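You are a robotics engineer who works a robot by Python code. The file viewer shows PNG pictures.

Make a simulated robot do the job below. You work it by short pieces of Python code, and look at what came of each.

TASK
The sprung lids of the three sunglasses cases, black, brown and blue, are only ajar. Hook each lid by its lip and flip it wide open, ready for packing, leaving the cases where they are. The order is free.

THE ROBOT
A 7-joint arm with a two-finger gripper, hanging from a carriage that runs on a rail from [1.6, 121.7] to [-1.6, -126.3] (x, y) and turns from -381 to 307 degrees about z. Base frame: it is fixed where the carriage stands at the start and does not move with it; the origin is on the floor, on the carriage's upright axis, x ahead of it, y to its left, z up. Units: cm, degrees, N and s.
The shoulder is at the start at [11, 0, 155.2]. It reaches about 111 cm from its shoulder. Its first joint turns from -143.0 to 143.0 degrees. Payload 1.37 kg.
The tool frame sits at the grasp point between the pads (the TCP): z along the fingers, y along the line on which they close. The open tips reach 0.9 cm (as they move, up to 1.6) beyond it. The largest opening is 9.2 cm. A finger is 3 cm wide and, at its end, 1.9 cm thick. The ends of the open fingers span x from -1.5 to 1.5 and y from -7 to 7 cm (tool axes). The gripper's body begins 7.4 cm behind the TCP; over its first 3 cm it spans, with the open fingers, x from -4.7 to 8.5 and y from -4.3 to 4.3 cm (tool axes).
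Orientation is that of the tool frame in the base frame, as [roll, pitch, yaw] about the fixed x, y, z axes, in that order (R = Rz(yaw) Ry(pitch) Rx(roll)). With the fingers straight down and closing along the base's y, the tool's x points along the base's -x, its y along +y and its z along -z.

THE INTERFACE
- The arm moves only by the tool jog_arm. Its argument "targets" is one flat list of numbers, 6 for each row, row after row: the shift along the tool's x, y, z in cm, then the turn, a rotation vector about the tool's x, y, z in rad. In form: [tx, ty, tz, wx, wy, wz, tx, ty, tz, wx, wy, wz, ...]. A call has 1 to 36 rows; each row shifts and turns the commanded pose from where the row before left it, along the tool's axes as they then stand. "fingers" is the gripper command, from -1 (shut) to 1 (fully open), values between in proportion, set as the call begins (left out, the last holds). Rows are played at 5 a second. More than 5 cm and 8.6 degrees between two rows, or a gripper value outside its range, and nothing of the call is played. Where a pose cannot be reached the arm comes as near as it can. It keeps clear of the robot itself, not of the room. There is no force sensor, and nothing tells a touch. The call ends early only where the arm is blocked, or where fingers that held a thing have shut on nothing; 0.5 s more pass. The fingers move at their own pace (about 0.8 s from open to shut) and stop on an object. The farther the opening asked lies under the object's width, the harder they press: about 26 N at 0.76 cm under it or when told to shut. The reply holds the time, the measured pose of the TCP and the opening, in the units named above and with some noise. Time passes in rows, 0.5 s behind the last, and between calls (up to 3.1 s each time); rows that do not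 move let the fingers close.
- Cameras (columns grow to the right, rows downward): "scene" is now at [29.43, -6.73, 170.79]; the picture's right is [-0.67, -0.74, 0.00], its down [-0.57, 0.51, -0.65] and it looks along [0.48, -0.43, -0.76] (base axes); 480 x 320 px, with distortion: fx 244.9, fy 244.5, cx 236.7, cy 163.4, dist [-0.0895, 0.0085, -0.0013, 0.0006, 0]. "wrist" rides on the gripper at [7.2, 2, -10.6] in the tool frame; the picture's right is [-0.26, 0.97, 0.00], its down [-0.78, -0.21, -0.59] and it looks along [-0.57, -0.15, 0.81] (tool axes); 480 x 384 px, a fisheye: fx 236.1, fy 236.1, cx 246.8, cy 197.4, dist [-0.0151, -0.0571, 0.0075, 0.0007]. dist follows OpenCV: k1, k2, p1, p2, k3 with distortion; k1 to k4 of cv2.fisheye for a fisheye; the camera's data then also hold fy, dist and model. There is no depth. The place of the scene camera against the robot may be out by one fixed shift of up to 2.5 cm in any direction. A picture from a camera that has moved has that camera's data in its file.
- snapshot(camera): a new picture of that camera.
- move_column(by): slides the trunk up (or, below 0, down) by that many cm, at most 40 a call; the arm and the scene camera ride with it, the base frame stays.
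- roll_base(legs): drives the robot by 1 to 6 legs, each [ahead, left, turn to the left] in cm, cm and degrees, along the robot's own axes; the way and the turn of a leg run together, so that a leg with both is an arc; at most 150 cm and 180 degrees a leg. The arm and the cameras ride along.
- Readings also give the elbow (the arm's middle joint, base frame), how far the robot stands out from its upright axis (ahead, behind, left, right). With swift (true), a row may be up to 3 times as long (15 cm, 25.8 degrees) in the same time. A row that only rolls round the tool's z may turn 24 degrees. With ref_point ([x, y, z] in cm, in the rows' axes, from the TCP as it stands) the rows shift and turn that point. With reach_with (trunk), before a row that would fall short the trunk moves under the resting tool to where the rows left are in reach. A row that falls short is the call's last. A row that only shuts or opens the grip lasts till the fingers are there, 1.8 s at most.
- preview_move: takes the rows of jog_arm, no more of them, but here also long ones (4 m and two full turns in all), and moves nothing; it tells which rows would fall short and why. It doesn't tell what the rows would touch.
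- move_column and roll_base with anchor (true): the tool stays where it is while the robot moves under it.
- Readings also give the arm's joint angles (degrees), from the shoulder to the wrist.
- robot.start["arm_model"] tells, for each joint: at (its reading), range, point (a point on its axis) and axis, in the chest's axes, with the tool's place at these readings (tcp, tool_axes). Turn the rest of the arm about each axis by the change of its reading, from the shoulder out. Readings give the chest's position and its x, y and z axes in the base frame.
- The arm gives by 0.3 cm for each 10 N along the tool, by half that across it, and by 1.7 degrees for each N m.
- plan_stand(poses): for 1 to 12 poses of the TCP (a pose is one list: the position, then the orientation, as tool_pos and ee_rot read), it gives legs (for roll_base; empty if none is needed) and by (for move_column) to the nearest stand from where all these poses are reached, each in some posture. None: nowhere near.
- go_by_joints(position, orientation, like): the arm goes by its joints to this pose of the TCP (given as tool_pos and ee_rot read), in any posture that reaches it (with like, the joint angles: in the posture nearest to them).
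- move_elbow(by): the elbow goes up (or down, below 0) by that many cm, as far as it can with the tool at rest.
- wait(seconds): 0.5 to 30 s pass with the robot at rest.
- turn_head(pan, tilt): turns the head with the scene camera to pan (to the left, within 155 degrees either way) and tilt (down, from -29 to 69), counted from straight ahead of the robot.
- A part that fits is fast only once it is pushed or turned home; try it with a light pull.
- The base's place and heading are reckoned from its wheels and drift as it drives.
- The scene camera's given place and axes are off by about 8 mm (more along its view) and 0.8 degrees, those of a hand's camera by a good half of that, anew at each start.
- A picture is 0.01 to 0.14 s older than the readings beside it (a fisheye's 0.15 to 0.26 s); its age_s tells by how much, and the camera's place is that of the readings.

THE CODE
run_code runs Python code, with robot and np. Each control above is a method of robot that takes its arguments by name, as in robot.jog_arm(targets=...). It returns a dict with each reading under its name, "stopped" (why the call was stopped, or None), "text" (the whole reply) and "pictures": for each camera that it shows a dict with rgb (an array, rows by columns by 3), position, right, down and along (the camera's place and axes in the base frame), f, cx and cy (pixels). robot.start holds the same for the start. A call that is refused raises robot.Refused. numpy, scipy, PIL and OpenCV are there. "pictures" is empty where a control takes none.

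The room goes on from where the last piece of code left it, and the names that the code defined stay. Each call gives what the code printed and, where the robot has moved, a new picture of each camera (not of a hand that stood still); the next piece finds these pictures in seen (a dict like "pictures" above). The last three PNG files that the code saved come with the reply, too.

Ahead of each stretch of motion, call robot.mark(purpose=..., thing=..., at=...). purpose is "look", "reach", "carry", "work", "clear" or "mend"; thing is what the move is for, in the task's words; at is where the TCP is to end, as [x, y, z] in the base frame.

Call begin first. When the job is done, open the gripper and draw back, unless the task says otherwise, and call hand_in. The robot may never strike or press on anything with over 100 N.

Request:
begin()

```text
The code runs in /workdir/runs/start0.
t: 0.0
tool_pos: [18.08, -58.26, 103.62]
ee_rot: [180.0, -0.1, 179.9]
opening: 9.22
joint angles: [43.8, 13.4, 35.7, 15.9, 55.1, -39.3, -72.2]
elbow: [11.23, -36.81, 125.68]
trunk travel left (down, up): [-38.4, 19.7]
robot x, y, heading: [-0.12, -0.15, 0.1]
stands out: [35.2, 14.0, 10.9, 65.2]
chest position: [-0.07, 0.01, 146.71]
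chest axes: [[1.0, 0.0, 0.0], [0.0, 1.0, 0.0], [0.0, 0.0, 1.0]]
head pan, tilt: [-42.1, 49.7]
at 0 s; pictures: scene, wrist
```

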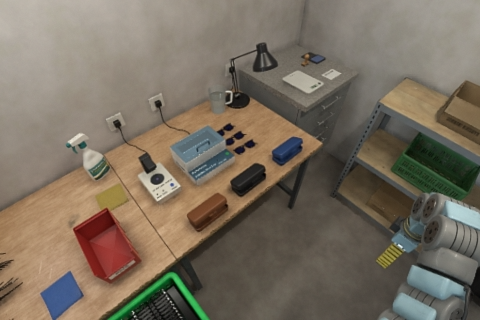

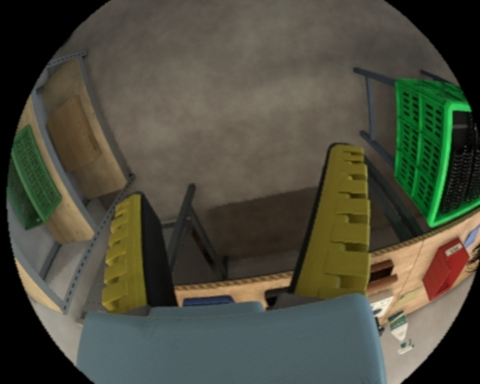

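```python
import cv2, json
from PIL import Image
s=robot.start
for k,v in s.items():
    if k not in('pictures',): print(k, v)
for n,p in s['pictures'].items():
    print(n,{k:v for k,v in p.items() if k!='rgb'})
def crop(p,box,scale,name):
    im=Image.fromarray(p['rgb'] if isinstance(p,dict) else p).crop(box)
    im=im.resize((im.width*scale,im.height*scale),Image.BICUBIC); im.save(name)
crop(s['pictures']['scene'],(170,110,330,250),7,'a.png')
```

```text
stopped None
text t: 0.0
tool_pos: [18.08, -58.26, 103.62]
ee_rot: [180.0, -0.1, 179.9]
opening: 9.22
joint angles: [43.8, 13.4, 35.7, 15.9, 55.1, -39.3, -72.2]
elbow: [11.23, -36.81, 125.68]
trunk travel left (down, up): [-38.4, 19.7]
robot x, y, heading: [-0.12, -0.15, 0.1]
stands out: [35.2, 14.0, 10.9, 65.2]
chest position: [-0.07, 0.01, 146.71]
chest axes: [[1.0, 0.0, 0.0], [0.0, 1.0, 0.0], [0.0, 0.0, 1.0]]
head pan, tilt: [-42.1, 49.7]
t 0.0
tool_pos [18.08, -58.26, 103.62]
ee_rot [180.0, -0.1, 179.9]
opening 9.22
joint angles [43.8, 13.4, 35.7, 15.9, 55.1, -39.3, -72.2]
elbow [11.23, -36.81, 125.68]
trunk travel left (down, up) [-38.4, 19.7]
robot x, y, heading [-0.12, -0.15, 0.1]
stands out [35.2, 14.0, 10.9, 65.2]
chest position [-0.07, 0.01, 146.71]
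chest axes [[1.0, 0.0, 0.0], [0.0, 1.0, 0.0], [0.0, 0.0, 1.0]]
head pan, tilt [-42.1, 49.7]
arm_model {'at': [43.76, 13.37, 35.69, 15.92, 55.1, -39.34, -72.21], 'range': [[-141.0, 141.0], [-24.0, 37.0], [-36.0, 36.0], [-17.0, 37.0], [-164.0, 164.0], [-39.0, 39.0], [-172.0, 172.0]], 'point': [[11.0, 0.0, 8.5], [14.35, -3.21, -12.72], [17.35, -11.59, -22.17], [11.12, -36.79, -21.19], [12.97, -42.52, -17.99], [17.97, -58.12, -21.74], [17.97, -58.12, -27.74]], 'axis': [[0.0, 0.0, -1.0], [-2.0749, -2.1667, 0.0], [-1.1046, 1.0578, -1.2888], [-2.6473, 0.7674, 2.8988], [0.2704, -0.8405, 0.4695], [-2.8563, -0.9173, 0.003], [-0.0011, 0.0001, -1.0]], 'slides': [False, False, False, False, False, False, False], 'tcp': [17.95, -58.11, -43.04], 'tool_axes': [[-1.0, -0.0003, 0.0011], [-0.0003, 1.0, 0.0001], [-0.0011, 0.0001, -1.0]]}
scene {'position': array([ 29.43,  -6.73, 170.79]), 'right': array([-0.6707, -0.7417,  0.    ]), 'down': array([-0.5656,  0.5115, -0.6469]), 'along': array([ 0.4798, -0.4339, -0.7625]), 'f': 244.9, 'cx': 236.7, 'cy': 163.4, 'fy': 244.5, 'dist': array([-0.0895,  0.0085, -0.0013,  0.0006,  0.    ]), 'model': 'radial', 'age_s': 0.017}
wrist {'position': array([ 10.93, -56.32, 114.32]), 'right': array([ 0.2614,  0.9652, -0.0014]), 'down': array([ 0.7822, -0.211 ,  0.5863]), 'along': array([ 0.5656, -0.1543, -0.8101]), 'f': 236.1, 'cx': 246.8, 'cy': 197.4, 'fy': 236.1, 'dist': array([-0.0151, -0.0571,  0.0075,  0.0007]), 'model': 'fisheye', 'age_s': 0.21}
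at 0 s; pictures: a.png
```

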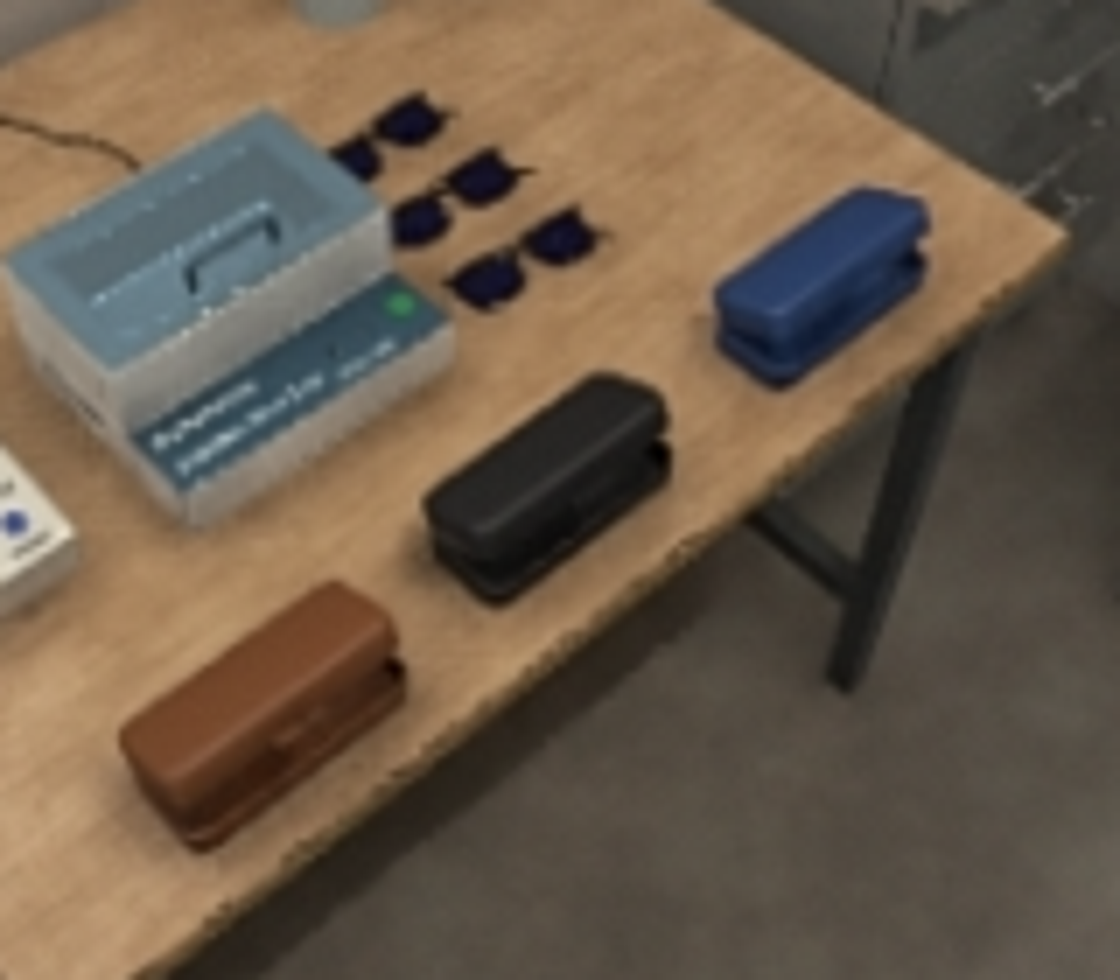

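```python
from scipy.spatial.transform import Rotation as Rot
from scipy.optimize import least_squares
def K(p): return np.array([[p['f'],0,p['cx']],[0,p['fy'],p['cy']],[0,0,1.]])
def Rc(p):
    M=np.array([p['right'],p['down'],p['along']]).T
    u,_,vt=np.linalg.svd(M); return u@vt
def ray(p,uv):
    uv=np.array(uv,float).reshape(-1,1,2)
    if p['model']=='fisheye': n=cv2.fisheye.undistortPoints(uv,K(p),np.array(p['dist'],float))
    else: n=cv2.undistortPoints(uv,K(p),np.array(p['dist'],float))
    n=n.reshape(-1,2); d=np.c_[n,np.ones(len(n))]@Rc(p).T
    d/=np.linalg.norm(d,axis=1)[:,None]
    return d[0] if len(d)==1 else d
def proj(p,X):
    X=np.array(X,float).reshape(-1,3); c=(X-p['position'])@Rc(p)
    if p['model']=='fisheye':
        r=np.hypot(c[:,0],c[:,1]); th=np.arctan2(r,c[:,2]); k=p['dist']
        td=th*(1+k[0]*th**2+k[1]*th**4+k[2]*th**6+k[3]*th**8)
        return np.c_[p['cx']+p['f']*td*c[:,0]/r,p['cy']+p['fy']*td*c[:,1]/r]
    return cv2.projectPoints(c,np.zeros(3),np.zeros(3),K(p),np.array(p['dist'],float))[0].reshape(-1,2)
def onz(p,uv,z):
    d=ray(p,uv); return p['position']+d*(z-p['position'][2])/d[2]
def tri(obs):
    A=np.zeros((3,3));b=np.zeros(3)
    for p,uv in obs:
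        d=ray(p,uv);M=np.eye(3)-np.outer(d,d);A+=M;b+=M@p['position']
    X=np.linalg.solve(A,b)
    return X,[ (proj(p,X)[0]-uv).round(1) for p,uv in obs]
def avg(cam,n=8):
    ps=[robot.snapshot(camera=cam)['pictures'][cam] for i in range(n)]
    p=dict(ps[0]); p['f32']=np.mean([q['rgb'].astype(float) for q in ps],0); p['rgb']=p['f32'].round().astype(np.uint8)
    for k in('position','right','down','along'): p[k]=np.mean([q[k] for q in ps],0)
    return p
def show(p,box,scale,name,gamma=1.0,pts=None,lines=None,grid=10):
    a=p.get('f32',p['rgb'].astype(float))[box[1]:box[3],box[0]:box[2]]
    a=cv2.resize(a,None,fx=scale,fy=scale,interpolation=cv2.INTER_CUBIC).clip(0,255)
    a=np.ascontiguousarray((255*(a/255)**gamma).astype(np.uint8))
    T=lambda uv:(int(round((uv[0]-box[0]+.5)*scale-.5)),int(round((uv[1]-box[1]+.5)*scale-.5)))
    if grid:
        for u in range(-(-box[0]//grid)*grid,box[2],grid):
            x=T((u,0))[0]; cv2.line(a,(x,0),(x,8),(255,255,0),1); cv2.putText(a,str(u),(x-12,20),0,.38,(255,255,0),1)
        for v in range(-(-box[1]//grid)*grid,box[3],grid):
            y=T((0,v))[1]; cv2.line(a,(0,y),(8,y),(255,255,0),1); cv2.putText(a,str(v),(10,y+4),0,.38,(255,255,0),1)
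    if lines is not None:
        for L in lines:
            q=proj(p,L)
            for i in range(len(q)-1): cv2.line(a,T(q[i]),T(q[i+1]),(0,255,0),1,cv2.LINE_AA)
    if pts is not None:
        for q in proj(p,pts): cv2.circle(a,T(q),3,(255,0,0),-1)
    Image.fromarray(a).save(name)
S0=avg('scene',12);W0=avg('wrist',8)
show(S0,(180,125,320,240),8,'a.png',0.6)
show(W0,(140,220,440,350),4,'b.png',0.7,grid=20)
print(onz(S0,(290,208),0), onz(W0,(192,185),0))
for z in (70,75,80,85,90): print(z,onz(S0,(322.5,143),z),onz(S0,(177,259),z))
```

```text
[  73.75157539 -104.07641662    0.        ] [  73.68447828 -106.82422405    0.        ]
70 [  70.69089679 -112.01426123   70.        ] [ 70.97552131 -11.15069101  70.        ]
75 [  68.64402226 -106.79130948   75.        ] [ 68.9145271  -10.93138894  75.        ]
80 [  66.59714773 -101.56835774   80.        ] [ 66.85353289 -10.71208688  80.        ]
85 [ 64.5502732 -96.345406   85.       ] [ 64.79253868 -10.49278482  85.        ]
90 [ 62.50339867 -91.12245426  90.        ] [ 62.73154447 -10.27348275  90.        ]
at 0 s; pictures: a.png, b.png
```

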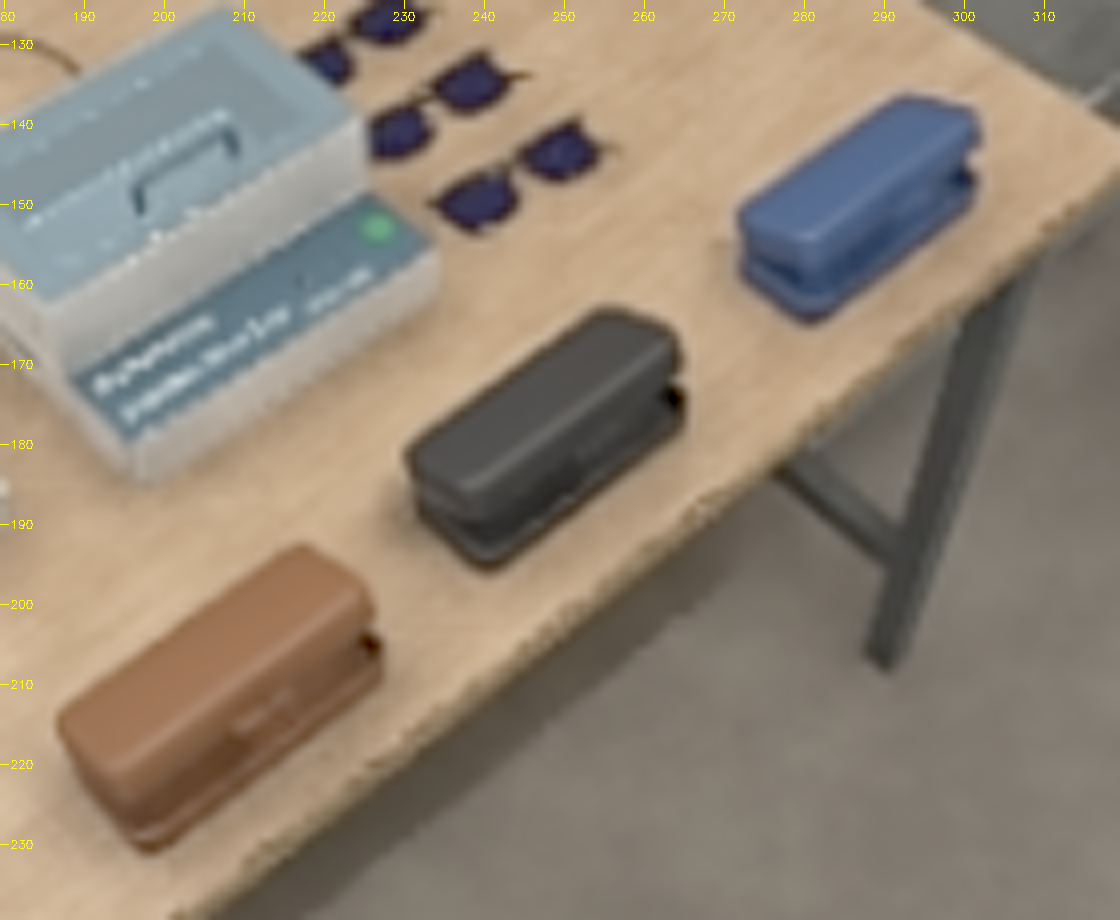

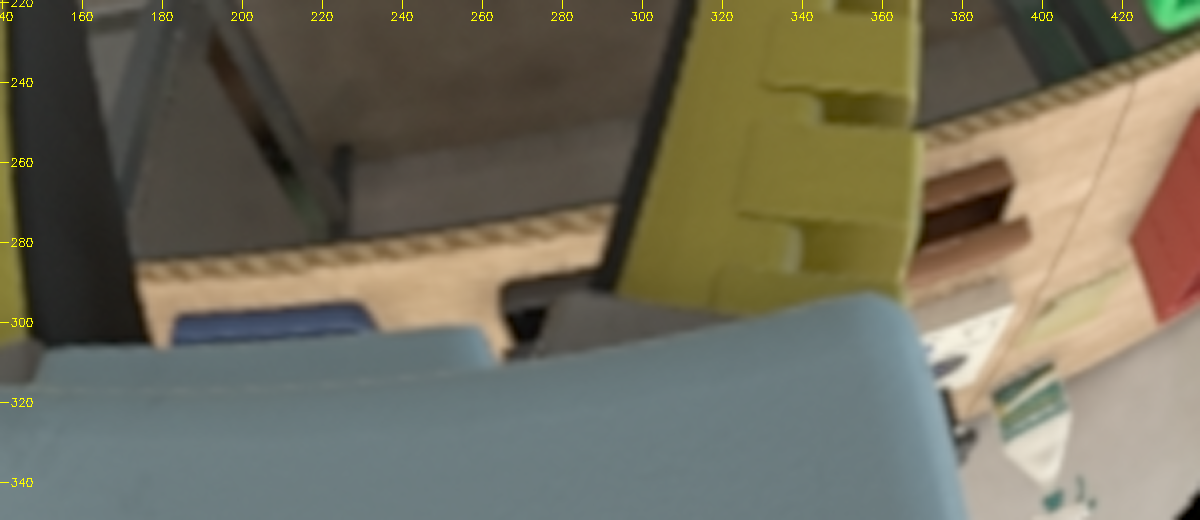

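```python
show(S0,(150,225,210,285),12,'a.png',0.8)
print(tri([(S0,(177,259)),(W0,(423,240))]))
for z in (75,80,85,88,90):
    print(z,[onz(W0,uv,z).round(1) for uv in [(180,289),(240,283.5),(290,276),(380,254),(423,240)]])
```

```text
(array([ 69.99976459, -11.59291503,  74.24283459]), [array([ 0.2, -2.5]), array([ 1.4, -2.4])])
75 [array([ 68.1, -94.3,  75. ]), array([ 68.5, -74.1,  75. ]), array([ 68.9, -59.1,  75. ]), array([ 69.1, -30.6,  75. ]), array([ 70. , -12.7,  75. ])]
80 [array([ 60.9, -89.5,  80. ]), array([ 61.2, -71.8,  80. ]), array([ 61.5, -58.7,  80. ]), array([ 61.7, -33.9,  80. ]), array([ 62.5, -18.3,  80. ])]
85 [array([ 53.6, -84.7,  85. ]), array([ 53.9, -69.6,  85. ]), array([ 54.1, -58.4,  85. ]), array([ 54.3, -37.1,  85. ]), array([ 54.9, -23.8,  85. ])]
88 [array([ 49.2, -81.8,  88. ]), array([ 49.5, -68.2,  88. ]), array([ 49.7, -58.2,  88. ]), array([ 49.9, -39.1,  88. ]), array([ 50.4, -27.1,  88. ])]
90 [array([ 46.3, -79.8,  90. ]), array([ 46.5, -67.3,  90. ]), array([ 46.8, -58. ,  90. ]), array([ 46.9, -40.4,  90. ]), array([ 47.4, -29.4,  90. ])]
at 0 s; pictures: a.png
```

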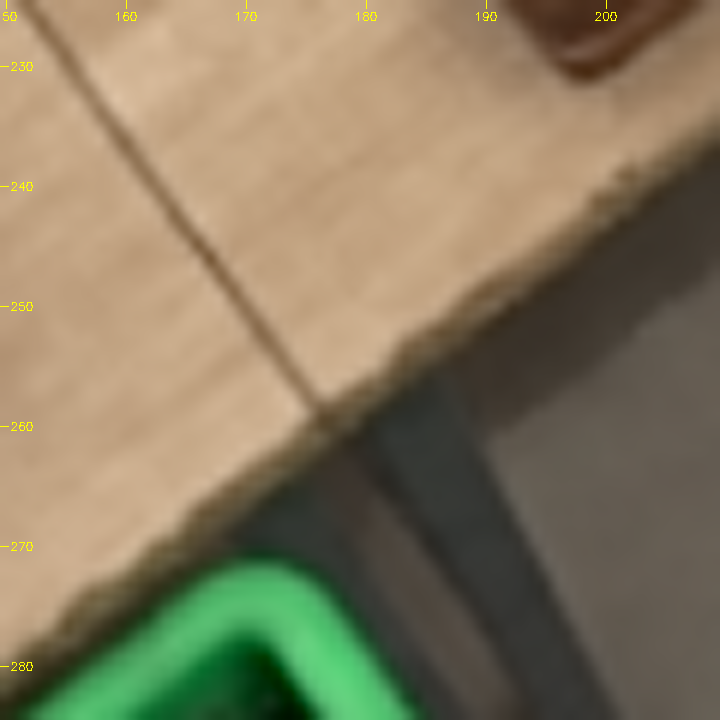

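```python
Z=75
for n,uvs in dict(brown=[(198,232),(229,208.5)],black=[(240.5,197),(266.5,177)],blue=[(280.5,166),(303,149.5)],cleaner=[(197,186),(234.5,161.5)],glasses=[(240,154),(255,146)]).items():
    print(n,[onz(S0,uv,Z).round(1) for uv in uvs])
print('W', [onz(W0,uv,Z).round(1) for uv in [(183,298),(230,295),(264,291),(391,258)]])
for z in (79,80,81,82,83):
    print(z,[onz(S0,uv,z).round(1) for uv in [(186,214),(217,191.5),(227,199),(194,223),(212.5,213.5)]])
show(W0,(0,0,480,384),2,'a.png',0.8,grid=20)
```

```text
brown [array([ 72.6, -24. ,  75. ]), array([ 72.4, -41. ,  75. ])]
black [array([ 73.5, -48.9,  75. ]), array([ 73.4, -66.2,  75. ])]
blue [array([ 73.4, -76.6,  75. ]), array([ 72.9, -94.5,  75. ])]
cleaner [array([ 91.9, -37.7,  75. ]), array([ 91.4, -61.3,  75. ])]
glasses [array([ 93.4, -66.9,  75. ]), array([ 92.3, -77. ,  75. ])]
W [array([ 74. , -96.2,  75. ]), array([ 74.5, -79.2,  75. ]), array([ 74.8, -68.1,  75. ]), array([ 73.4, -25.6,  75. ])]
79 [array([ 80.7, -24.3,  79. ]), array([ 80.8, -41.3,  79. ]), array([ 74.8, -42.1,  79. ]), array([ 75.1, -24.4,  79. ]), array([ 73.5, -32.8,  79. ])]
80 [array([ 80.2, -24.1,  80. ]), array([ 80.3, -40.9,  80. ]), array([ 74.3, -41.7,  80. ]), array([ 74.6, -24.2,  80. ]), array([ 73. , -32.6,  80. ])]
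81 [array([ 79.6, -24. ,  81. ]), array([ 79.7, -40.5,  81. ]), array([ 73.8, -41.3,  81. ]), array([ 74.1, -24. ,  81. ]), array([ 72.5, -32.3,  81. ])]
82 [array([ 79.1, -23.8,  82. ]), array([ 79.1, -40.2,  82. ]), array([ 73.3, -40.9,  82. ]), array([ 73.6, -23.8,  82. ]), array([ 72., -32.,  82.])]
83 [array([ 78.5, -23.6,  83. ]), array([ 78.6, -39.8,  83. ]), array([ 72.9, -40.5,  83. ]), array([ 73.1, -23.6,  83. ]), array([ 71.6, -31.7,  83. ])]
at 0 s; pictures: a.png
```

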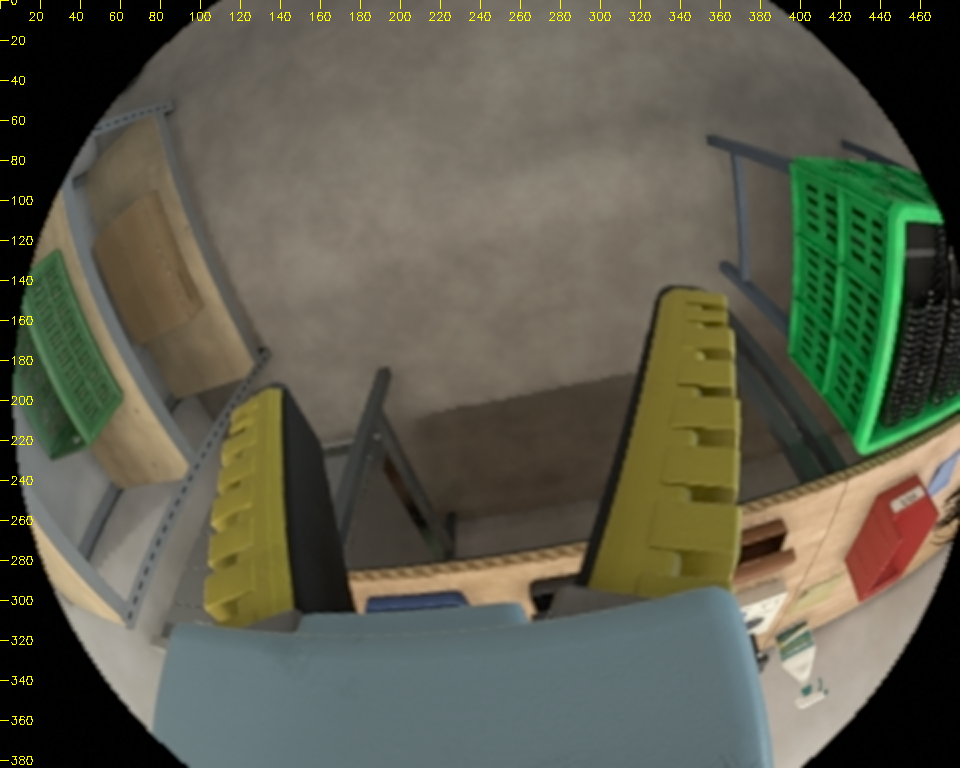

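```python
def Rtool(pitch,yaw=0,roll=0):
    # fingers toward +x, pitched down; roll 0: camera (tool x) above
    a=np.radians(pitch); z=np.array([np.cos(a),0,-np.sin(a)]); x=np.array([np.sin(a),0,np.cos(a)]); y=np.cross(z,x)
    return Rot.from_euler('z',yaw,degrees=True).as_matrix()@np.c_[x,y,z]@Rot.from_euler('z',roll,degrees=True).as_matrix()
def eul(R): return Rot.from_matrix(R).as_euler('xyz',degrees=True).round(2).tolist()
def RR(e): return Rot.from_euler('xyz',e,degrees=True).as_matrix()
R0=RR(s['ee_rot']);P0=np.array(s['tool_pos'])
L=[]
for sy in(-1,1):
    L.append(np.array([[1.5,4.6*sy,-6],[1.5,4.6*sy,.9],[-1.5,4.6*sy,.9],[-1.5,4.6*sy,-6]])@R0.T+P0)
    L.append(np.array([[1.5,4.6*sy,.9],[1.5,6.5*sy,.9]])@R0.T+P0)
show(W0,(80,120,400,330),4,'a.png',0.6,lines=L,grid=20)
for uv in [(141,194),(147,200),(160,224),(168,265),(176,305),(142,250),(148,305)]:
    d=R0.T@ray(W0,uv);c=R0.T@(W0['position']-P0); print(uv,(c+d*(-4.6-c[1])/d[1]).round(2))
print('shelf',onz(S0,(333,196),0), 'crate',tri([(S0,(172,273)),(W0,(432,225))]))
for roll in (0,90,-90):
    poses=[]
    for y in(-33,-58,-86):
        poses+= [[66,y,81]+eul(Rtool(15,0,roll)),[73,y,79]+eul(Rtool(15,0,roll)),[79,y,86]+eul(Rtool(65,0,roll))]
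    print(roll,robot.plan_stand(poses=poses)['text'])
```

```text
(141, 194) [ 2.63 -4.6  -2.04]
(147, 200) [ 2.11 -4.6  -1.85]
(160, 224) [ 0.57 -4.6  -1.97]
(168, 265) [-1.09 -4.6  -3.43]
(176, 305) [-2.62 -4.6  -5.05]
(142, 250) [ 1.07 -4.6  -4.28]
(148, 305) [-0.4  -4.6  -6.32]
shelf [  56.59612327 -139.42930335    0.        ] crate (array([67.32484907, -6.78488711, 71.91431274]), [array([ 0.1, -1.5]), array([ 0.8, -1.5])])
0 legs: [[-0.65, -50.96, 0.0]]
by: -30.0
90 legs: [[-0.65, -50.96, 0.0]]
by: -30.0
-90 legs: [[-0.65, -50.96, 0.0]]
by: -30.0
at 0 s; pictures: scene, wrist, a.png
```

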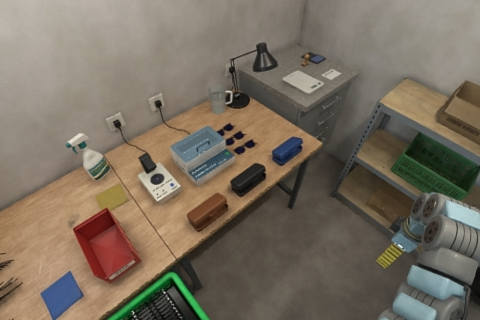

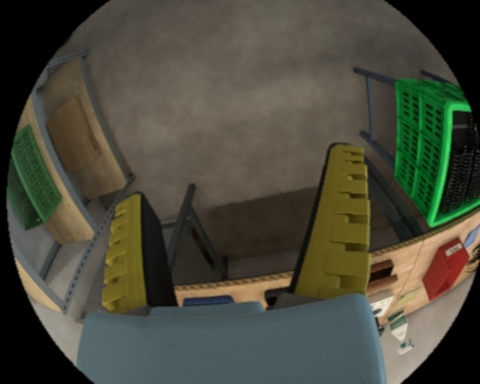

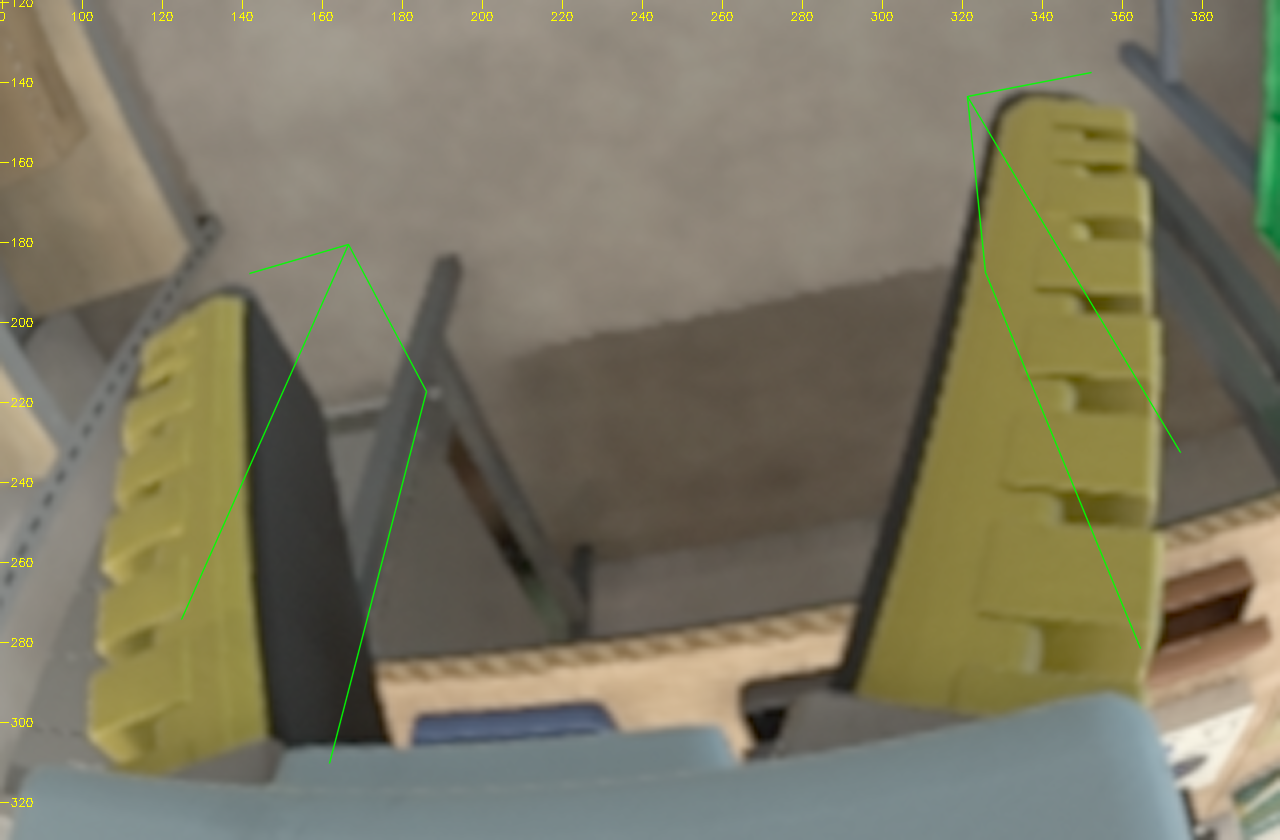

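```python
AM=s['arm_model'];Q0=np.array(AM['at']);RNG=np.array(AM['range'])
def fk(q,chest,allp=False):
    R=np.eye(3);t=np.zeros(3);pts=[]
    for i in range(7):
        p=np.array(AM['point'][i]);a=np.array(AM['axis'][i]);pts.append(R@p+t+chest)
        Ri=Rot.from_rotvec(a*np.radians(q[i]-Q0[i])).as_matrix()
        t=t+R@(p-Ri@p);R=R@Ri
    P=R@np.array(AM['tcp'])+t+chest;Rt=R@np.array(AM['tool_axes']).T
    return (P,Rt,np.array(pts)) if allp else (P,Rt)
MID=RNG.mean(1);HALF=(RNG[:,1]-RNG[:,0])/2
def ik(P,R,chest,q0,w=0.05):
    def f(q):
        p,r=fk(q,chest);return np.r_[p-P,30*Rot.from_matrix(r@R.T).as_rotvec(),w*((q-MID)/HALF)**2]
    r=least_squares(f,np.clip(q0,RNG[:,0]+.01,RNG[:,1]-.01),bounds=(RNG[:,0],RNG[:,1]),x_scale=HALF)
    return r.x,np.linalg.norm(r.fun[:6])
for z in (80,90,100): print(z,onz(S0,(381,101),z).round(),onz(S0,(479,150),z).round())
print('green crate on shelf',tri([(S0,(392,168)),(W0,(43,222))]))
chest=np.array([-.65,-51,116.7])
rng=np.random.default_rng(0)
for y in(-86,-58,-33):
  for P,pit in(((62,y,82),15),((79,y,86),65)):
    sol=[]
    for k in range(14):
        q,e=ik(np.array(P),Rtool(pit),chest,MID+HALF*rng.uniform(-.8,.8,7))
        if e<.1 and not any(np.abs(q-x).max()<8 for x in sol): sol.append(q)
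    print(y,pit)
    for q in sol: print('   ',q.round(),fk(q,chest,1)[2][3].round())
```

```text
80 [  63. -164.   80.] [   2. -166.   80.]
90 [  59. -146.   90.] [   5. -149.   90.]
100 [  56. -129.  100.] [   8. -131.  100.]
green crate on shelf (array([  29.36628714, -116.12336952,   81.30298714]), [array([ 9.6, -0.8]), array([11.6,  3.3])])
-86 15
    [  17.    5.   17.   21. -109.   10.  -38.] [ 27. -74.  75.]
    [ 64.   7. -14.  29.  36. -31. 134.] [ 28. -71.  77.]
    [  63.   26.  -20.  -10.  -40.   12. -159.] [ 37. -79. 108.]
    [ 99.  16. -26.  -3.  75. -11.  53.] [ 20. -85.  94.]
-86 65
-58 15
    [-118.  -11.   28.  -14.    8.   14.  -53.] [ 32. -41.  77.]
    [ -40.   24.   31.  -17.  -25.   23. -160.] [ 50. -50. 107.]
    [ 53.  26. -31. -13.  14.  16. 161.] [ 42. -65. 109.]
-58 65
    [ 28.  22. -16.   2. 163.  17.   8.] [ 48. -61. 100.]
    [ -29.   18.   23.    6. -149.   21.  -14.] [ 51. -53.  96.]
    [-23.  30.  19.   0.   6. -23. 164.] [ 50. -54. 115.]
-33 15
    [-13.   1. -18.  25. 129.   9.  14.] [ 25. -38.  73.]
    [ 28.  21. -32.  -9.  44.  20. 133.] [ 45. -49. 102.]
    [109. -16. -28.  -8. -19.  10.  54.] [ 28. -49.  79.]
    [ -77.   26.   34.  -15.    8.   16. -172.] [ 42. -30. 110.]
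-33 65
    [ -4.  23.  -9.  -0. 160.  16.  31.] [ 51. -44. 102.]
    [ -10.   28.   -8.    5.  -13.  -27. -154.] [ 50. -41. 111.]
    [ -51.   21.   22.    2. -164.   17.    8.] [ 49. -36.  99.]
    [ -45.   20.   22.   18.   17.  -38. -160.] [ 50. -41.  99.]
at 0 s; pictures: none, as the robot has not moved
```

```python
def path(ys):
    W=[]
    for y in ys: W+=[((58,y,85),25),((71,y,79),25),((72.5,y,82.5),45),((77,y,85.5),58),((68,y,90),45)]
    out=[]
    for a,b in zip(W[:-1],W[1:]):
        for t in np.linspace(0,1,4,endpoint=False): out.append((np.array(a[0])*(1-t)+np.array(b[0])*t,a[1]*(1-t)+b[1]*t))
    return out
def ik2(P,R,chest,q0):
    def f(q):
        p,r=fk(q,chest);return np.r_[p-P,30*Rot.from_matrix(r@R.T).as_rotvec(),.1*((q-MID)/HALF)**4,.15*(q-q0)/HALF]
    r=least_squares(f,np.clip(q0,RNG[:,0]+.01,RNG[:,1]-.01),bounds=(RNG[:,0],RNG[:,1]),x_scale=HALF)
    return r.x,np.linalg.norm(r.fun[:6])
for ch in ([-.7,-58,114.7],[-.8,-68,114.7]):
  ch=np.array(ch)
  for q in ([17,5,17,21,-109,10,-38],[64,7,-14,29,36,-31,134],[63,26,-20,-10,-40,12,-159],[99,16,-26,-3,75,-11,53],[-10,22,25,0,-90,20,-70]):
    q=np.array(q,float);Qs=[];E=[]
    for P,pit in path([-86,-58,-33]):
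        q,e=ik2(P,Rtool(pit),ch,q);Qs.append(q);E.append(e)
    Qs=np.array(Qs)
    print(ch,Qs[0].round(),'err %.2f'%max(E),'use',np.abs((Qs-MID)/HALF).max(0).round(2),'jump',np.abs(np.diff(Qs,axis=0)).max().round())
```

```text
[ -0.7 -58.  114.7] [  17.    5.   21.   26. -127.   17.   -6.] err 1.57 use [0.48 0.49 1.   0.79 1.   0.71 0.4 ] jump 18.0
[ -0.7 -58.  114.7] [ 52.   9.  -5.  37.  43. -39. 169.] err 2.08 use [0.58 0.99 1.   1.   0.9  1.   1.  ] jump 55.0
[ -0.7 -58.  114.7] [  66.   32.  -27.  -14.  -25.   10. -159.] err 4.76 use [0.47 1.   1.   1.   0.96 0.65 1.  ] jump 74.0
[ -0.7 -58.  114.7] [111.  20. -36.  -8.  79.  -7.  56.] err 7.13 use [0.79 1.   1.   1.   0.9  0.59 1.  ] jump 110.0
[ -0.7 -58.  114.7] [ -15.   31.   32.  -16.  -67.   16. -153.] err 5.15 use [0.43 1.   1.   1.   0.96 0.65 1.  ] jump 74.0
[ -0.8 -68.  114.7] [   8.    4.   22.   29. -143.   19.   13.] err 3.66 use [0.61 0.46 1.   0.73 1.   0.71 0.39] jump 19.0
[ -0.8 -68.  114.7] [ 45.   8.  -4.  37.  45. -38. 172.] err 12.52 use [0.36 0.45 1.   1.   0.51 1.   1.  ] jump 18.0
[ -0.8 -68.  114.7] [  58.   33.  -30.  -16.   -4.   12. -170.] err 4.74 use [0.83 1.   1.   1.   0.98 0.79 1.  ] jump 58.0
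[ -0.8 -68.  114.7] [103.  18. -36.  -8.  75.  -5.  59.] err 6.01 use [0.73 0.82 1.   1.   1.   0.62 0.51] jump 30.0
[ -0.8 -68.  114.7] [ -29.   32.   36.  -17.  -55.   15. -162.] err 4.74 use [0.83 1.   1.   1.   0.98 0.79 1.  ] jump 58.0
at 0 s; pictures: none, as the robot has not moved
```

```python
for dy in(-33,-22,-10):
 for h in (108.7,116.7,124.7):
  ch=np.array([0,0,h]);seenq=[]
  for q in ([17,5,17,21,-109,10,-38],[64,7,-14,29,36,-31,134],[63,26,-20,-10,-40,12,-159],[99,16,-26,-3,75,-11,53],[-10,22,25,0,-90,20,-70],[60,5,-25,20,110,10,40]):
    q=np.array(q,float);Qs=[];E=[]
    for P,pit in path([dy]):
        q,e=ik2(P,Rtool(pit),ch,q);Qs.append(q);E.append(e)
    Qs=np.array(Qs)
    if max(E)<.3: print(dy,h,Qs[0].round(),Qs[12].round(),'use',np.abs((Qs-MID)/HALF).max(0).round(2),'jump',np.abs(np.diff(Qs,axis=0)).max().round(),fk(Qs[4],ch,1)[2][3].round())
```

```text
-33 108.7 [  20.    9.   22.   25. -119.   20.  -11.] [   8.   26.   11.   -1. -154.   16.  -42.] use [0.15 0.64 0.73 0.56 0.94 0.61 0.27] jump 13.0 [ 37. -22.  75.]
-33 108.7 [ 59.  13.  -4.  34.  50. -39. 172.] [ 31.  28.  -0.  10.  15. -31. 155.] use [0.44 0.91 0.72 0.91 0.31 1.   1.  ] jump 16.0 [ 37. -22.  75.]
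-33 108.7 [  68.   35.  -26.  -14.  -40.   10. -141.] [  23.   29.    0.   -6. -157.   11.  -40.] use [0.48 0.92 0.74 0.89 0.96 0.29 0.82] jump 16.0 [ 40. -22. 104.]
-33 108.7 [110.  28. -34.  -8.  86. -11.  68.] [ 22.  29.   6.   7.  18. -29. 150.] use [0.78 0.94 0.95 0.65 0.52 0.75 0.87] jump 17.0 [ 31. -33.  97.]
-33 108.7 [  -3.   36.   29.  -16.  -78.   12. -149.] [   7.   27.   11.   -3. -153.   15.  -44.] use [0.1  0.96 0.79 0.98 0.93 0.6  0.86] jump 15.0 [ 49. -15. 101.]
-33 116.7 [  20.    5.   20.   24. -120.   16.  -19.] [   5.   23.   13.   -1. -146.   14.  -47.] use [0.14 0.66 0.82 0.63 0.89 0.45 0.48] jump 14.0 [ 35. -20.  79.]
-33 116.7 [ 60.   8.  -9.  34.  39. -38. 155.] [ 36.  25.  -4.  10.  12. -29. 155.] use [0.42 0.81 0.67 0.9  0.24 0.97 0.9 ] jump 12.0 [ 35. -20.  81.]
-33 116.7 [  70.   30.  -25.  -13.  -37.   10. -155.] [  21.   27.    1.   -7. -149.    8.  -48.] use [0.49 0.83 0.71 0.87 0.91 0.25 0.9 ] jump 19.0 [ 40. -24. 105.]
-33 116.7 [108.  21. -32.  -7.  77.  -9.  58.] [ 19.  27.   8.   5.  20. -26. 145.] use [0.77 0.85 0.88 0.63 0.51 0.66 0.85] jump 18.0 [ 31. -33.  97.]
-33 116.7 [ -12.   27.   32.  -13.  -70.   19. -141.] [   5.   24.   12.   -3. -145.   13.  -50.] use [0.12 0.7  0.9  0.85 0.88 0.48 0.82] jump 14.0 [ 49. -15. 101.]
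-33 124.7 [  18.    2.   18.   23. -117.   12.  -30.] [  12.   21.    7.   -2. -145.   11.  -49.] use [0.13 0.62 0.59 0.69 0.88 0.36 0.56] jump 23.0 [ 35. -18.  85.]
-33 124.7 [ 62.   5. -11.  32.  34. -35. 138.] [ 30.  22.   0.  11.  16. -27. 151.] use [0.44 0.72 0.57 0.82 0.22 0.9  0.88] jump 14.0 [ 33. -21.  87.]
-33 124.7 [  69.   26.  -23.  -11.  -38.   10. -165.] [  19.   23.    2.   -4. -146.    8.  -50.] use [0.49 0.7  0.63 0.78 0.89 0.25 0.96] jump 24.0 [ 40. -24. 105.]
-33 124.7 [105.  16. -28.  -5.  70.  -9.  51.] [ 18.  23.   9.   7.  24. -25. 145.] use [0.74 0.74 0.76 0.63 0.51 0.64 0.84] jump 19.0 [ 32. -32.  98.]
-33 124.7 [ -13.   19.   30.  -10.  -54.   21. -134.] [  12.   22.    7.   -2. -144.   10.  -50.] use [0.09 0.63 0.82 0.74 0.88 0.55 0.78] jump 23.0 [ 48. -14. 100.]
-22 108.7 [  13.    7.   23.   29. -133.   22.   11.] [ -16.   20.   24.    6. -144.   22.  -29.] use [0.11 0.46 0.73 0.72 0.88 0.68 0.17] jump 7.0 [ 36. -20.  72.]
-22 108.7 [  59.   37.  -29.  -17.  -16.   12. -152.] [  32.   32.  -13.  -13. -154.    5.  -30.] use [0.42 0.99 0.81 1.   0.94 0.3  0.93] jump 20.0 [ 42. -17. 107.]
-22 116.7 [  13.    3.   21.   28. -138.   17.    4.] [ -17.   16.   24.    7. -136.   20.  -29.] use [0.12 0.33 0.72 0.67 0.84 0.6  0.17] jump 8.0 [ 32. -19.  77.]
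-22 116.7 [  63.   31.  -29.  -15.  -11.   12. -170.] [  22.   30.   -8.  -14. -136.    2.  -49.] use [0.45 0.88 0.8  0.94 0.83 0.3  1.  ] jump 23.0 [ 46. -18. 109.]
-22 116.7 [ -24.   30.   35.  -17.  -58.   17. -159.] [ -24.   26.   24.   -8. -133.    9.  -59.] use [0.23 0.89 0.98 1.   0.81 0.45 0.93] jump 15.0 [ 51.  -7. 104.]
-22 116.7 [ 50.   2. -36.  24. 164.  21. -66.] [ 49.  21. -21.   0. 164.  13.  -6.] use [0.45 0.47 1.   0.52 1.   0.55 0.39] jump 11.0 [36. -7. 84.]
-22 124.7 [  11.   -1.   18.   26. -139.   12.   -5.] [ -18.   14.   23.    6. -130.   16.  -33.] use [0.13 0.24 0.71 0.59 0.85 0.5  0.19] jump 10.0 [ 31. -17.  82.]
-22 124.7 [  -5.   24.   20.  -17.  -40.   22. -164.] [ -21.   22.   21.   -6. -121.    9.  -64.] use [0.21 0.67 0.76 1.   0.74 0.56 0.96] jump 15.0 [ 51.  -6. 103.]
-22 124.7 [116.   8. -34.  -7.  54.  -2.  48.] [ 48.  21. -18.  -4. 162.   7.  -4.] use [0.82 0.54 0.96 0.74 0.99 0.17 0.29] jump 21.0 [ 30. -26.  94.]
-22 124.7 [ -28.   19.   32.  -14.  -43.   23. -143.] [ -21.   22.   21.   -6. -121.    9.  -64.] use [0.21 0.67 0.9  0.89 0.74 0.58 0.83] jump 14.0 [ 50.  -5. 103.]
-10 108.7 [  -3.    8.   25.   32. -146.   26.   31.] [ -27.   17.   26.   10. -144.   24.  -11.] use [0.19 0.36 0.75 0.82 0.91 0.73 0.18] jump 6.0 [ 37. -17.  72.]
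-10 108.7 [ 25.   8. -29.  30. 156.  27. -44.] [ 39.  21. -24.   5. 158.  20.   5.] use [0.31 0.47 0.81 0.75 0.97 0.69 0.26] jump 7.0 [38.  2. 75.]
-10 116.7 [  -1.    2.   22.   31. -156.   20.   26.] [ -27.   13.   26.   11. -138.   22.   -8.] use [0.19 0.22 0.74 0.77 0.95 0.64 0.16] jump 7.0 [ 33. -17.  77.]
-10 116.7 [ 25.   2. -30.  29. 164.  21. -52.] [ 42.  17. -24.   5. 150.  17.   5.] use [0.32 0.36 0.83 0.7  1.   0.58 0.3 ] jump 9.0 [35.  3. 80.]
-10 124.7 [  -0.   -2.   16.   28. -164.   14.   19.] [ -29.   10.   26.   11. -132.   18.   -9.] use [0.21 0.26 0.74 0.67 1.   0.53 0.14] jump 9.0 [ 31. -16.  82.]
-10 124.7 [119.  -0. -35. -10.  31.   5.  49.] [ 46.  21. -22.  -5. 140.   7.  24.] use [0.84 0.6  0.98 0.73 0.85 0.17 0.38] jump 19.0 [ 29. -12.  88.]
-10 124.7 [ -46.   19.   34.  -17.  -29.   23. -146.] [ -37.   24.   23.  -10. -113.    5.  -66.] use [0.33 0.75 0.94 0.99 0.69 0.59 0.85] jump 19.0 [ 50.   5. 105.]
at 0 s; pictures: none, as the robot has not moved
```

```python
robot.mark(purpose="reach",thing="lip of the brown case's lid",at=[56,-32.5,87])
r=robot.move_column(by=-22); print(r['text'])
S1=avg('scene',12);W1=avg('wrist',6)
ch=np.array(r['chest position']);qn=np.array(r['joint angles'])
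qa,e=ik2(np.array([56,-32.5,87]),Rtool(22),ch,np.array([18,2,18,23,-117,12,-30.]));print(qa.round(),e)
for t in np.linspace(0,1,9):
    P,R,pts=fk(qn*(1-t)+qa*t,ch,1);print(P.round(),pts[3].round(),pts[5].round())
show(S1,(170,90,330,220),7,'a.png',0.6)
```

```text
t: 3.2
tool_pos: [18.1, -58.15, 81.75]
ee_rot: [180.0, -0.1, 179.9]
opening: 9.13
joint angles: [43.5, 13.4, 35.8, 15.9, 55.1, -39.3, -72.3]
elbow: [11.18, -36.91, 103.78]
trunk travel left (down, up): [-16.4, 41.7]
robot x, y, heading: [-0.12, -0.15, 0.1]
stands out: [35.2, 14.0, 10.9, 65.2]
chest position: [0.01, -0.04, 124.78]
chest axes: [[1.0, 0.0, 0.0], [0.0, 1.0, 0.0], [0.0, 0.0, 1.0]]
head pan, tilt: [-42.1, 49.7]
[  21.    1.   19.   25. -117.   12.  -27.] 0.00012828910668969128
[ 18. -58.  82.] [ 11. -37. 104.] [ 18. -58. 103.]
[ 15. -66.  81.] [ 14. -36. 101.] [ 20. -58. 100.]
[ 15. -73.  85.] [ 16. -36.  98.] [ 22. -57.  98.]
[ 21. -76.  92.] [ 18. -34.  95.] [ 24. -56.  96.]
[ 30. -74.  99.] [ 19. -33.  92.] [ 27. -53.  96.]
[ 41. -66. 102.] [ 20. -31.  89.] [ 30. -50.  96.]
[ 51. -55. 101.] [ 21. -28.  86.] [ 33. -45.  96.]
[ 56. -43.  95.] [ 21. -26.  84.] [ 35. -39.  96.]
[ 56. -33.  87.] [ 21. -23.  82.] [ 36. -32.  95.]
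at 3 s; pictures: scene, wrist, a.png
```

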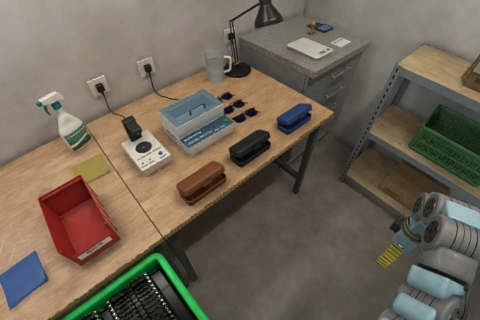

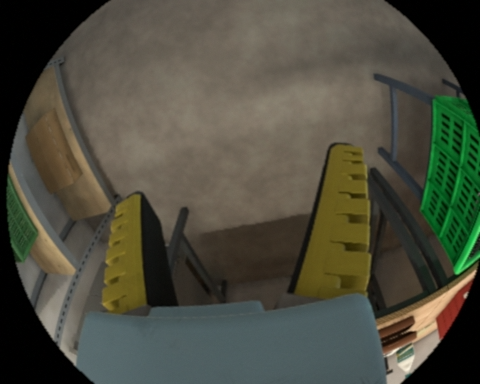

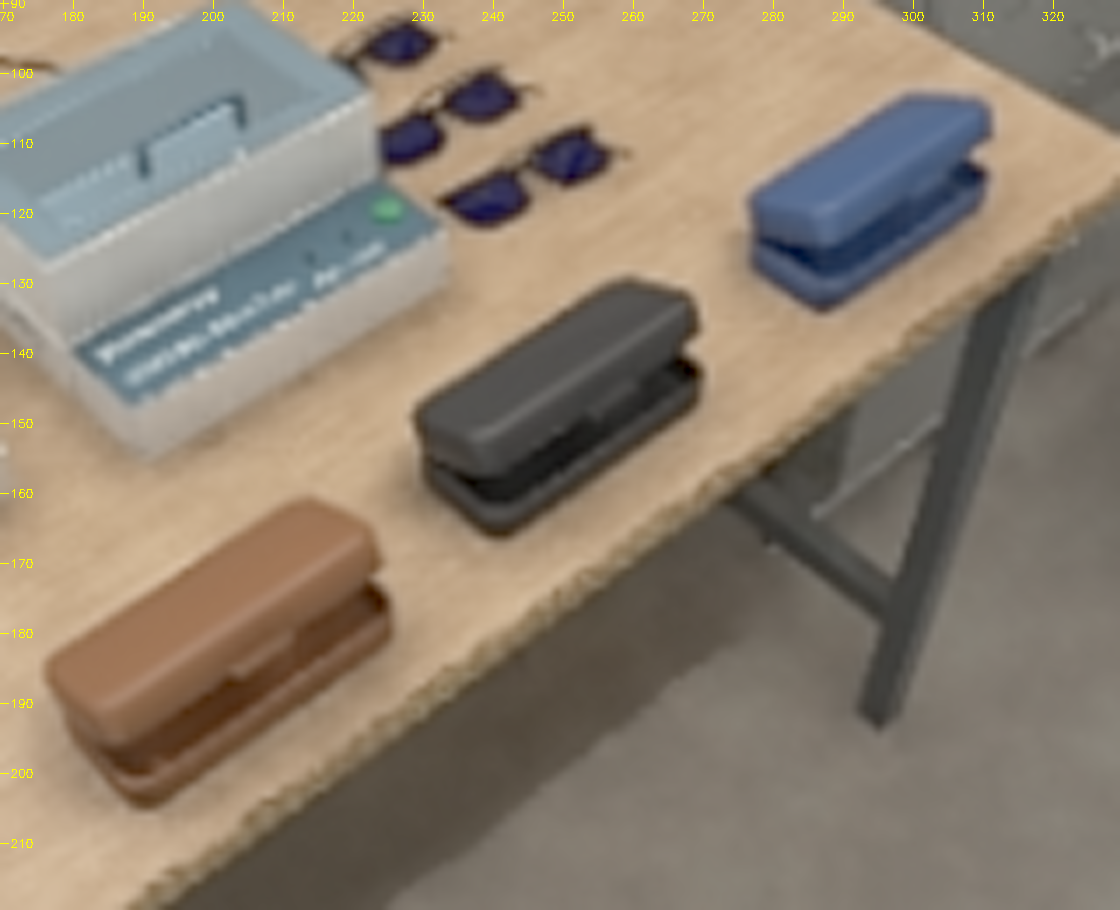

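```python
show(W1,(370,290,440,360),12,'b.png',0.6)
r=robot.go_by_joints(position=[57,-32.8,86],orientation=eul(Rtool(20)),like=qa.round(1).tolist()); print(r['text'])
S2=avg('scene',6);W2=avg('wrist',8)
show(W2,(120,20,380,260),4,'a.png',0.6,grid=20)
```

```text
t: 8.9
tool_pos: [57.02, -32.75, 86.05]
ee_rot: [179.8, -70.4, 0.0]
opening: 9.13
joint angles: [42.9, 1.6, 27.5, 28.2, -88.3, 14.5, -33.7]
elbow: [12.24, -24.93, 89.59]
trunk travel left (down, up): [-16.4, 41.7]
robot x, y, heading: [-0.12, -0.15, 0.1]
stands out: [58.7, 14.0, 10.9, 39.9]
chest position: [0.01, -0.03, 124.77]
chest axes: [[1.0, 0.0, 0.0], [0.0, 1.0, 0.0001], [0.0, -0.0001, 1.0]]
head pan, tilt: [-42.1, 49.7]
at 9 s; pictures: scene, wrist, b.png, a.png
```

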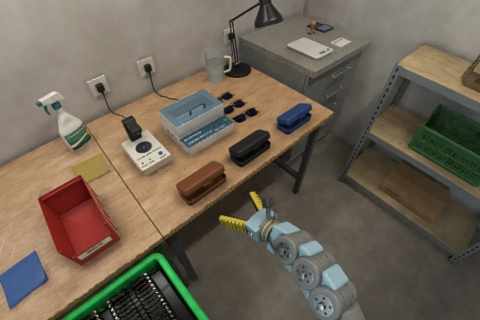

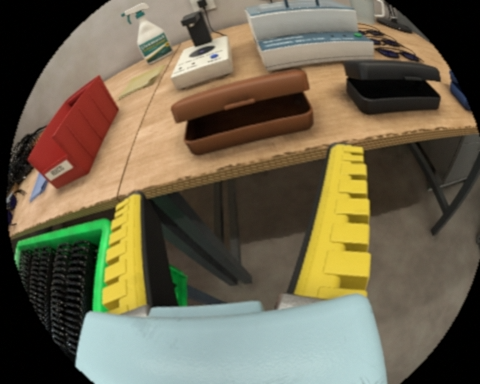

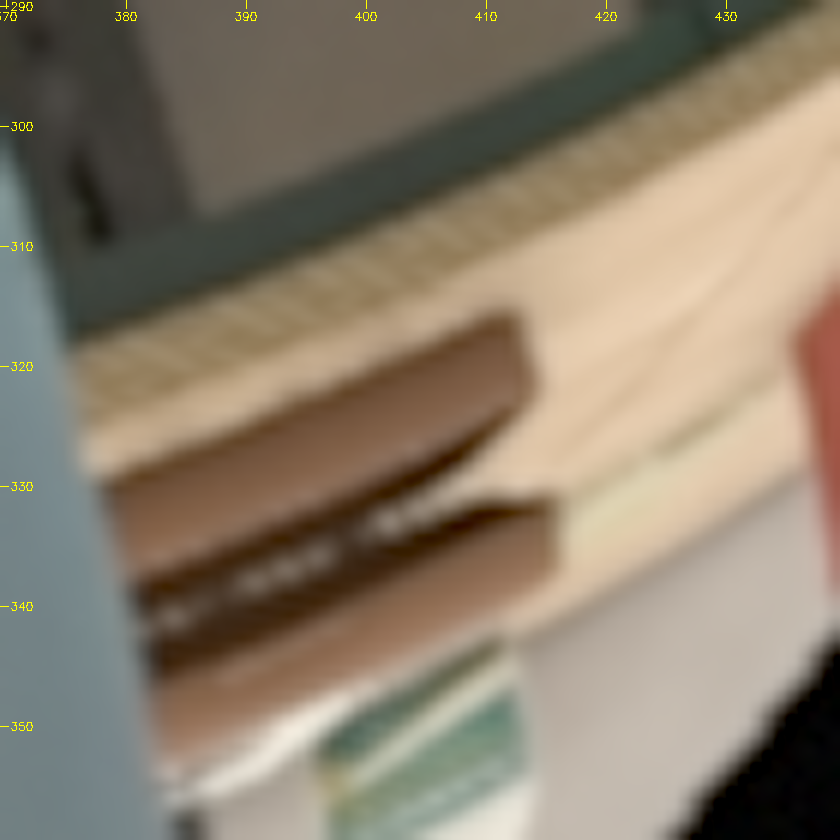

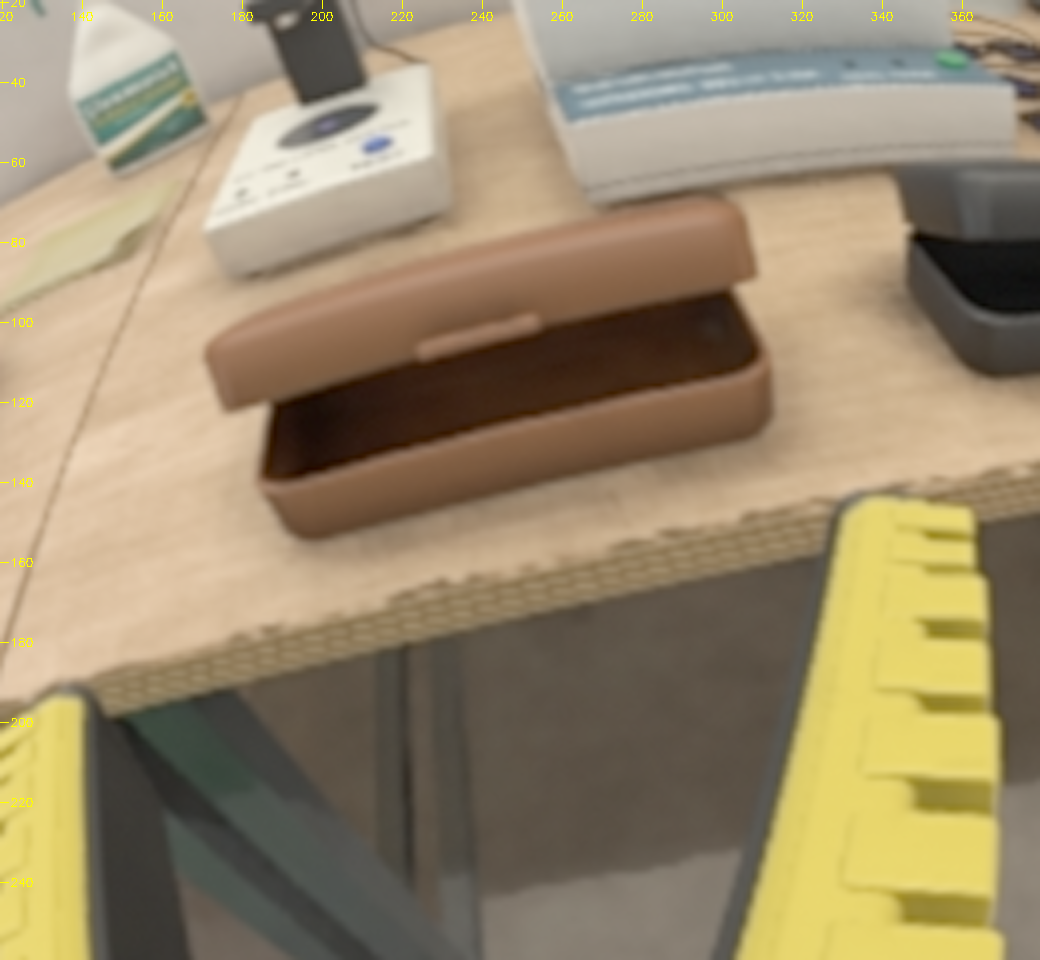

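```python
print(tri([(W2,(224,107.5)),(S1,(202.5,185.7))]))
print(tri([(W2,(255,99.5)),(S1,(211.7,180.2))]))
for x in (72,72.5,73,73.5,74):
    f=lambda p,uv:(p['position']+ray(p,uv)*(x-p['position'][0])/ray(p,uv)[0]).round(1)
    print(x,'W2 bottom',f(W2,(252,141)),'rim',f(W2,(248,125)),'lid edge',f(W2,(260,100.5)),'| W1',f(W1,(390,324.8)),f(W1,(391,333.3)),f(W1,(392,342.5)))
print('crate',onz(S2,(156,253),72).round())
show(W2,(160,55,330,165),7,'a.png',0.6)
```

```text
(array([ 72.48858819, -30.28942153,  81.60175599]), [array([-2. ,  3.3]), array([ 0.3, -1.3])])
(array([ 71.96213815, -33.92903491,  81.93397756]), [array([-2.4,  3.2]), array([ 0.5, -1.3])])
72 W2 bottom [ 72.  -32.5  76.3] rim [ 72.  -32.7  79. ] lid edge [ 72.  -34.8  82. ] | W1 [ 72.  -34.1  75.8] [ 72.  -34.4  78.5] [ 72.  -34.7  81.4]
72.5 W2 bottom [ 72.5 -32.5  75.8] rim [ 72.5 -32.6  78.6] lid edge [ 72.5 -34.8  81.6] | W1 [ 72.5 -33.9  75.6] [ 72.5 -34.2  78.4] [ 72.5 -34.6  81.3]
73 W2 bottom [ 73.  -32.4  75.4] rim [ 73.  -32.6  78.2] lid edge [ 73.  -34.8  81.3] | W1 [ 73.  -33.7  75.5] [ 73.  -34.1  78.2] [ 73.  -34.4  81.2]
73.5 W2 bottom [ 73.5 -32.4  74.9] rim [ 73.5 -32.5  77.8] lid edge [ 73.5 -34.8  81. ] | W1 [ 73.5 -33.5  75.4] [ 73.5 -33.9  78.1] [ 73.5 -34.2  81.1]
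74 W2 bottom [ 74.  -32.3  74.5] rim [ 74.  -32.5  77.4] lid edge [ 74.  -34.8  80.7] | W1 [ 74.  -33.3  75.2] [ 74.  -33.7  78. ] [ 74.  -34.   81.1]
crate [67. -6. 72.]
at 9 s; pictures: a.png
```

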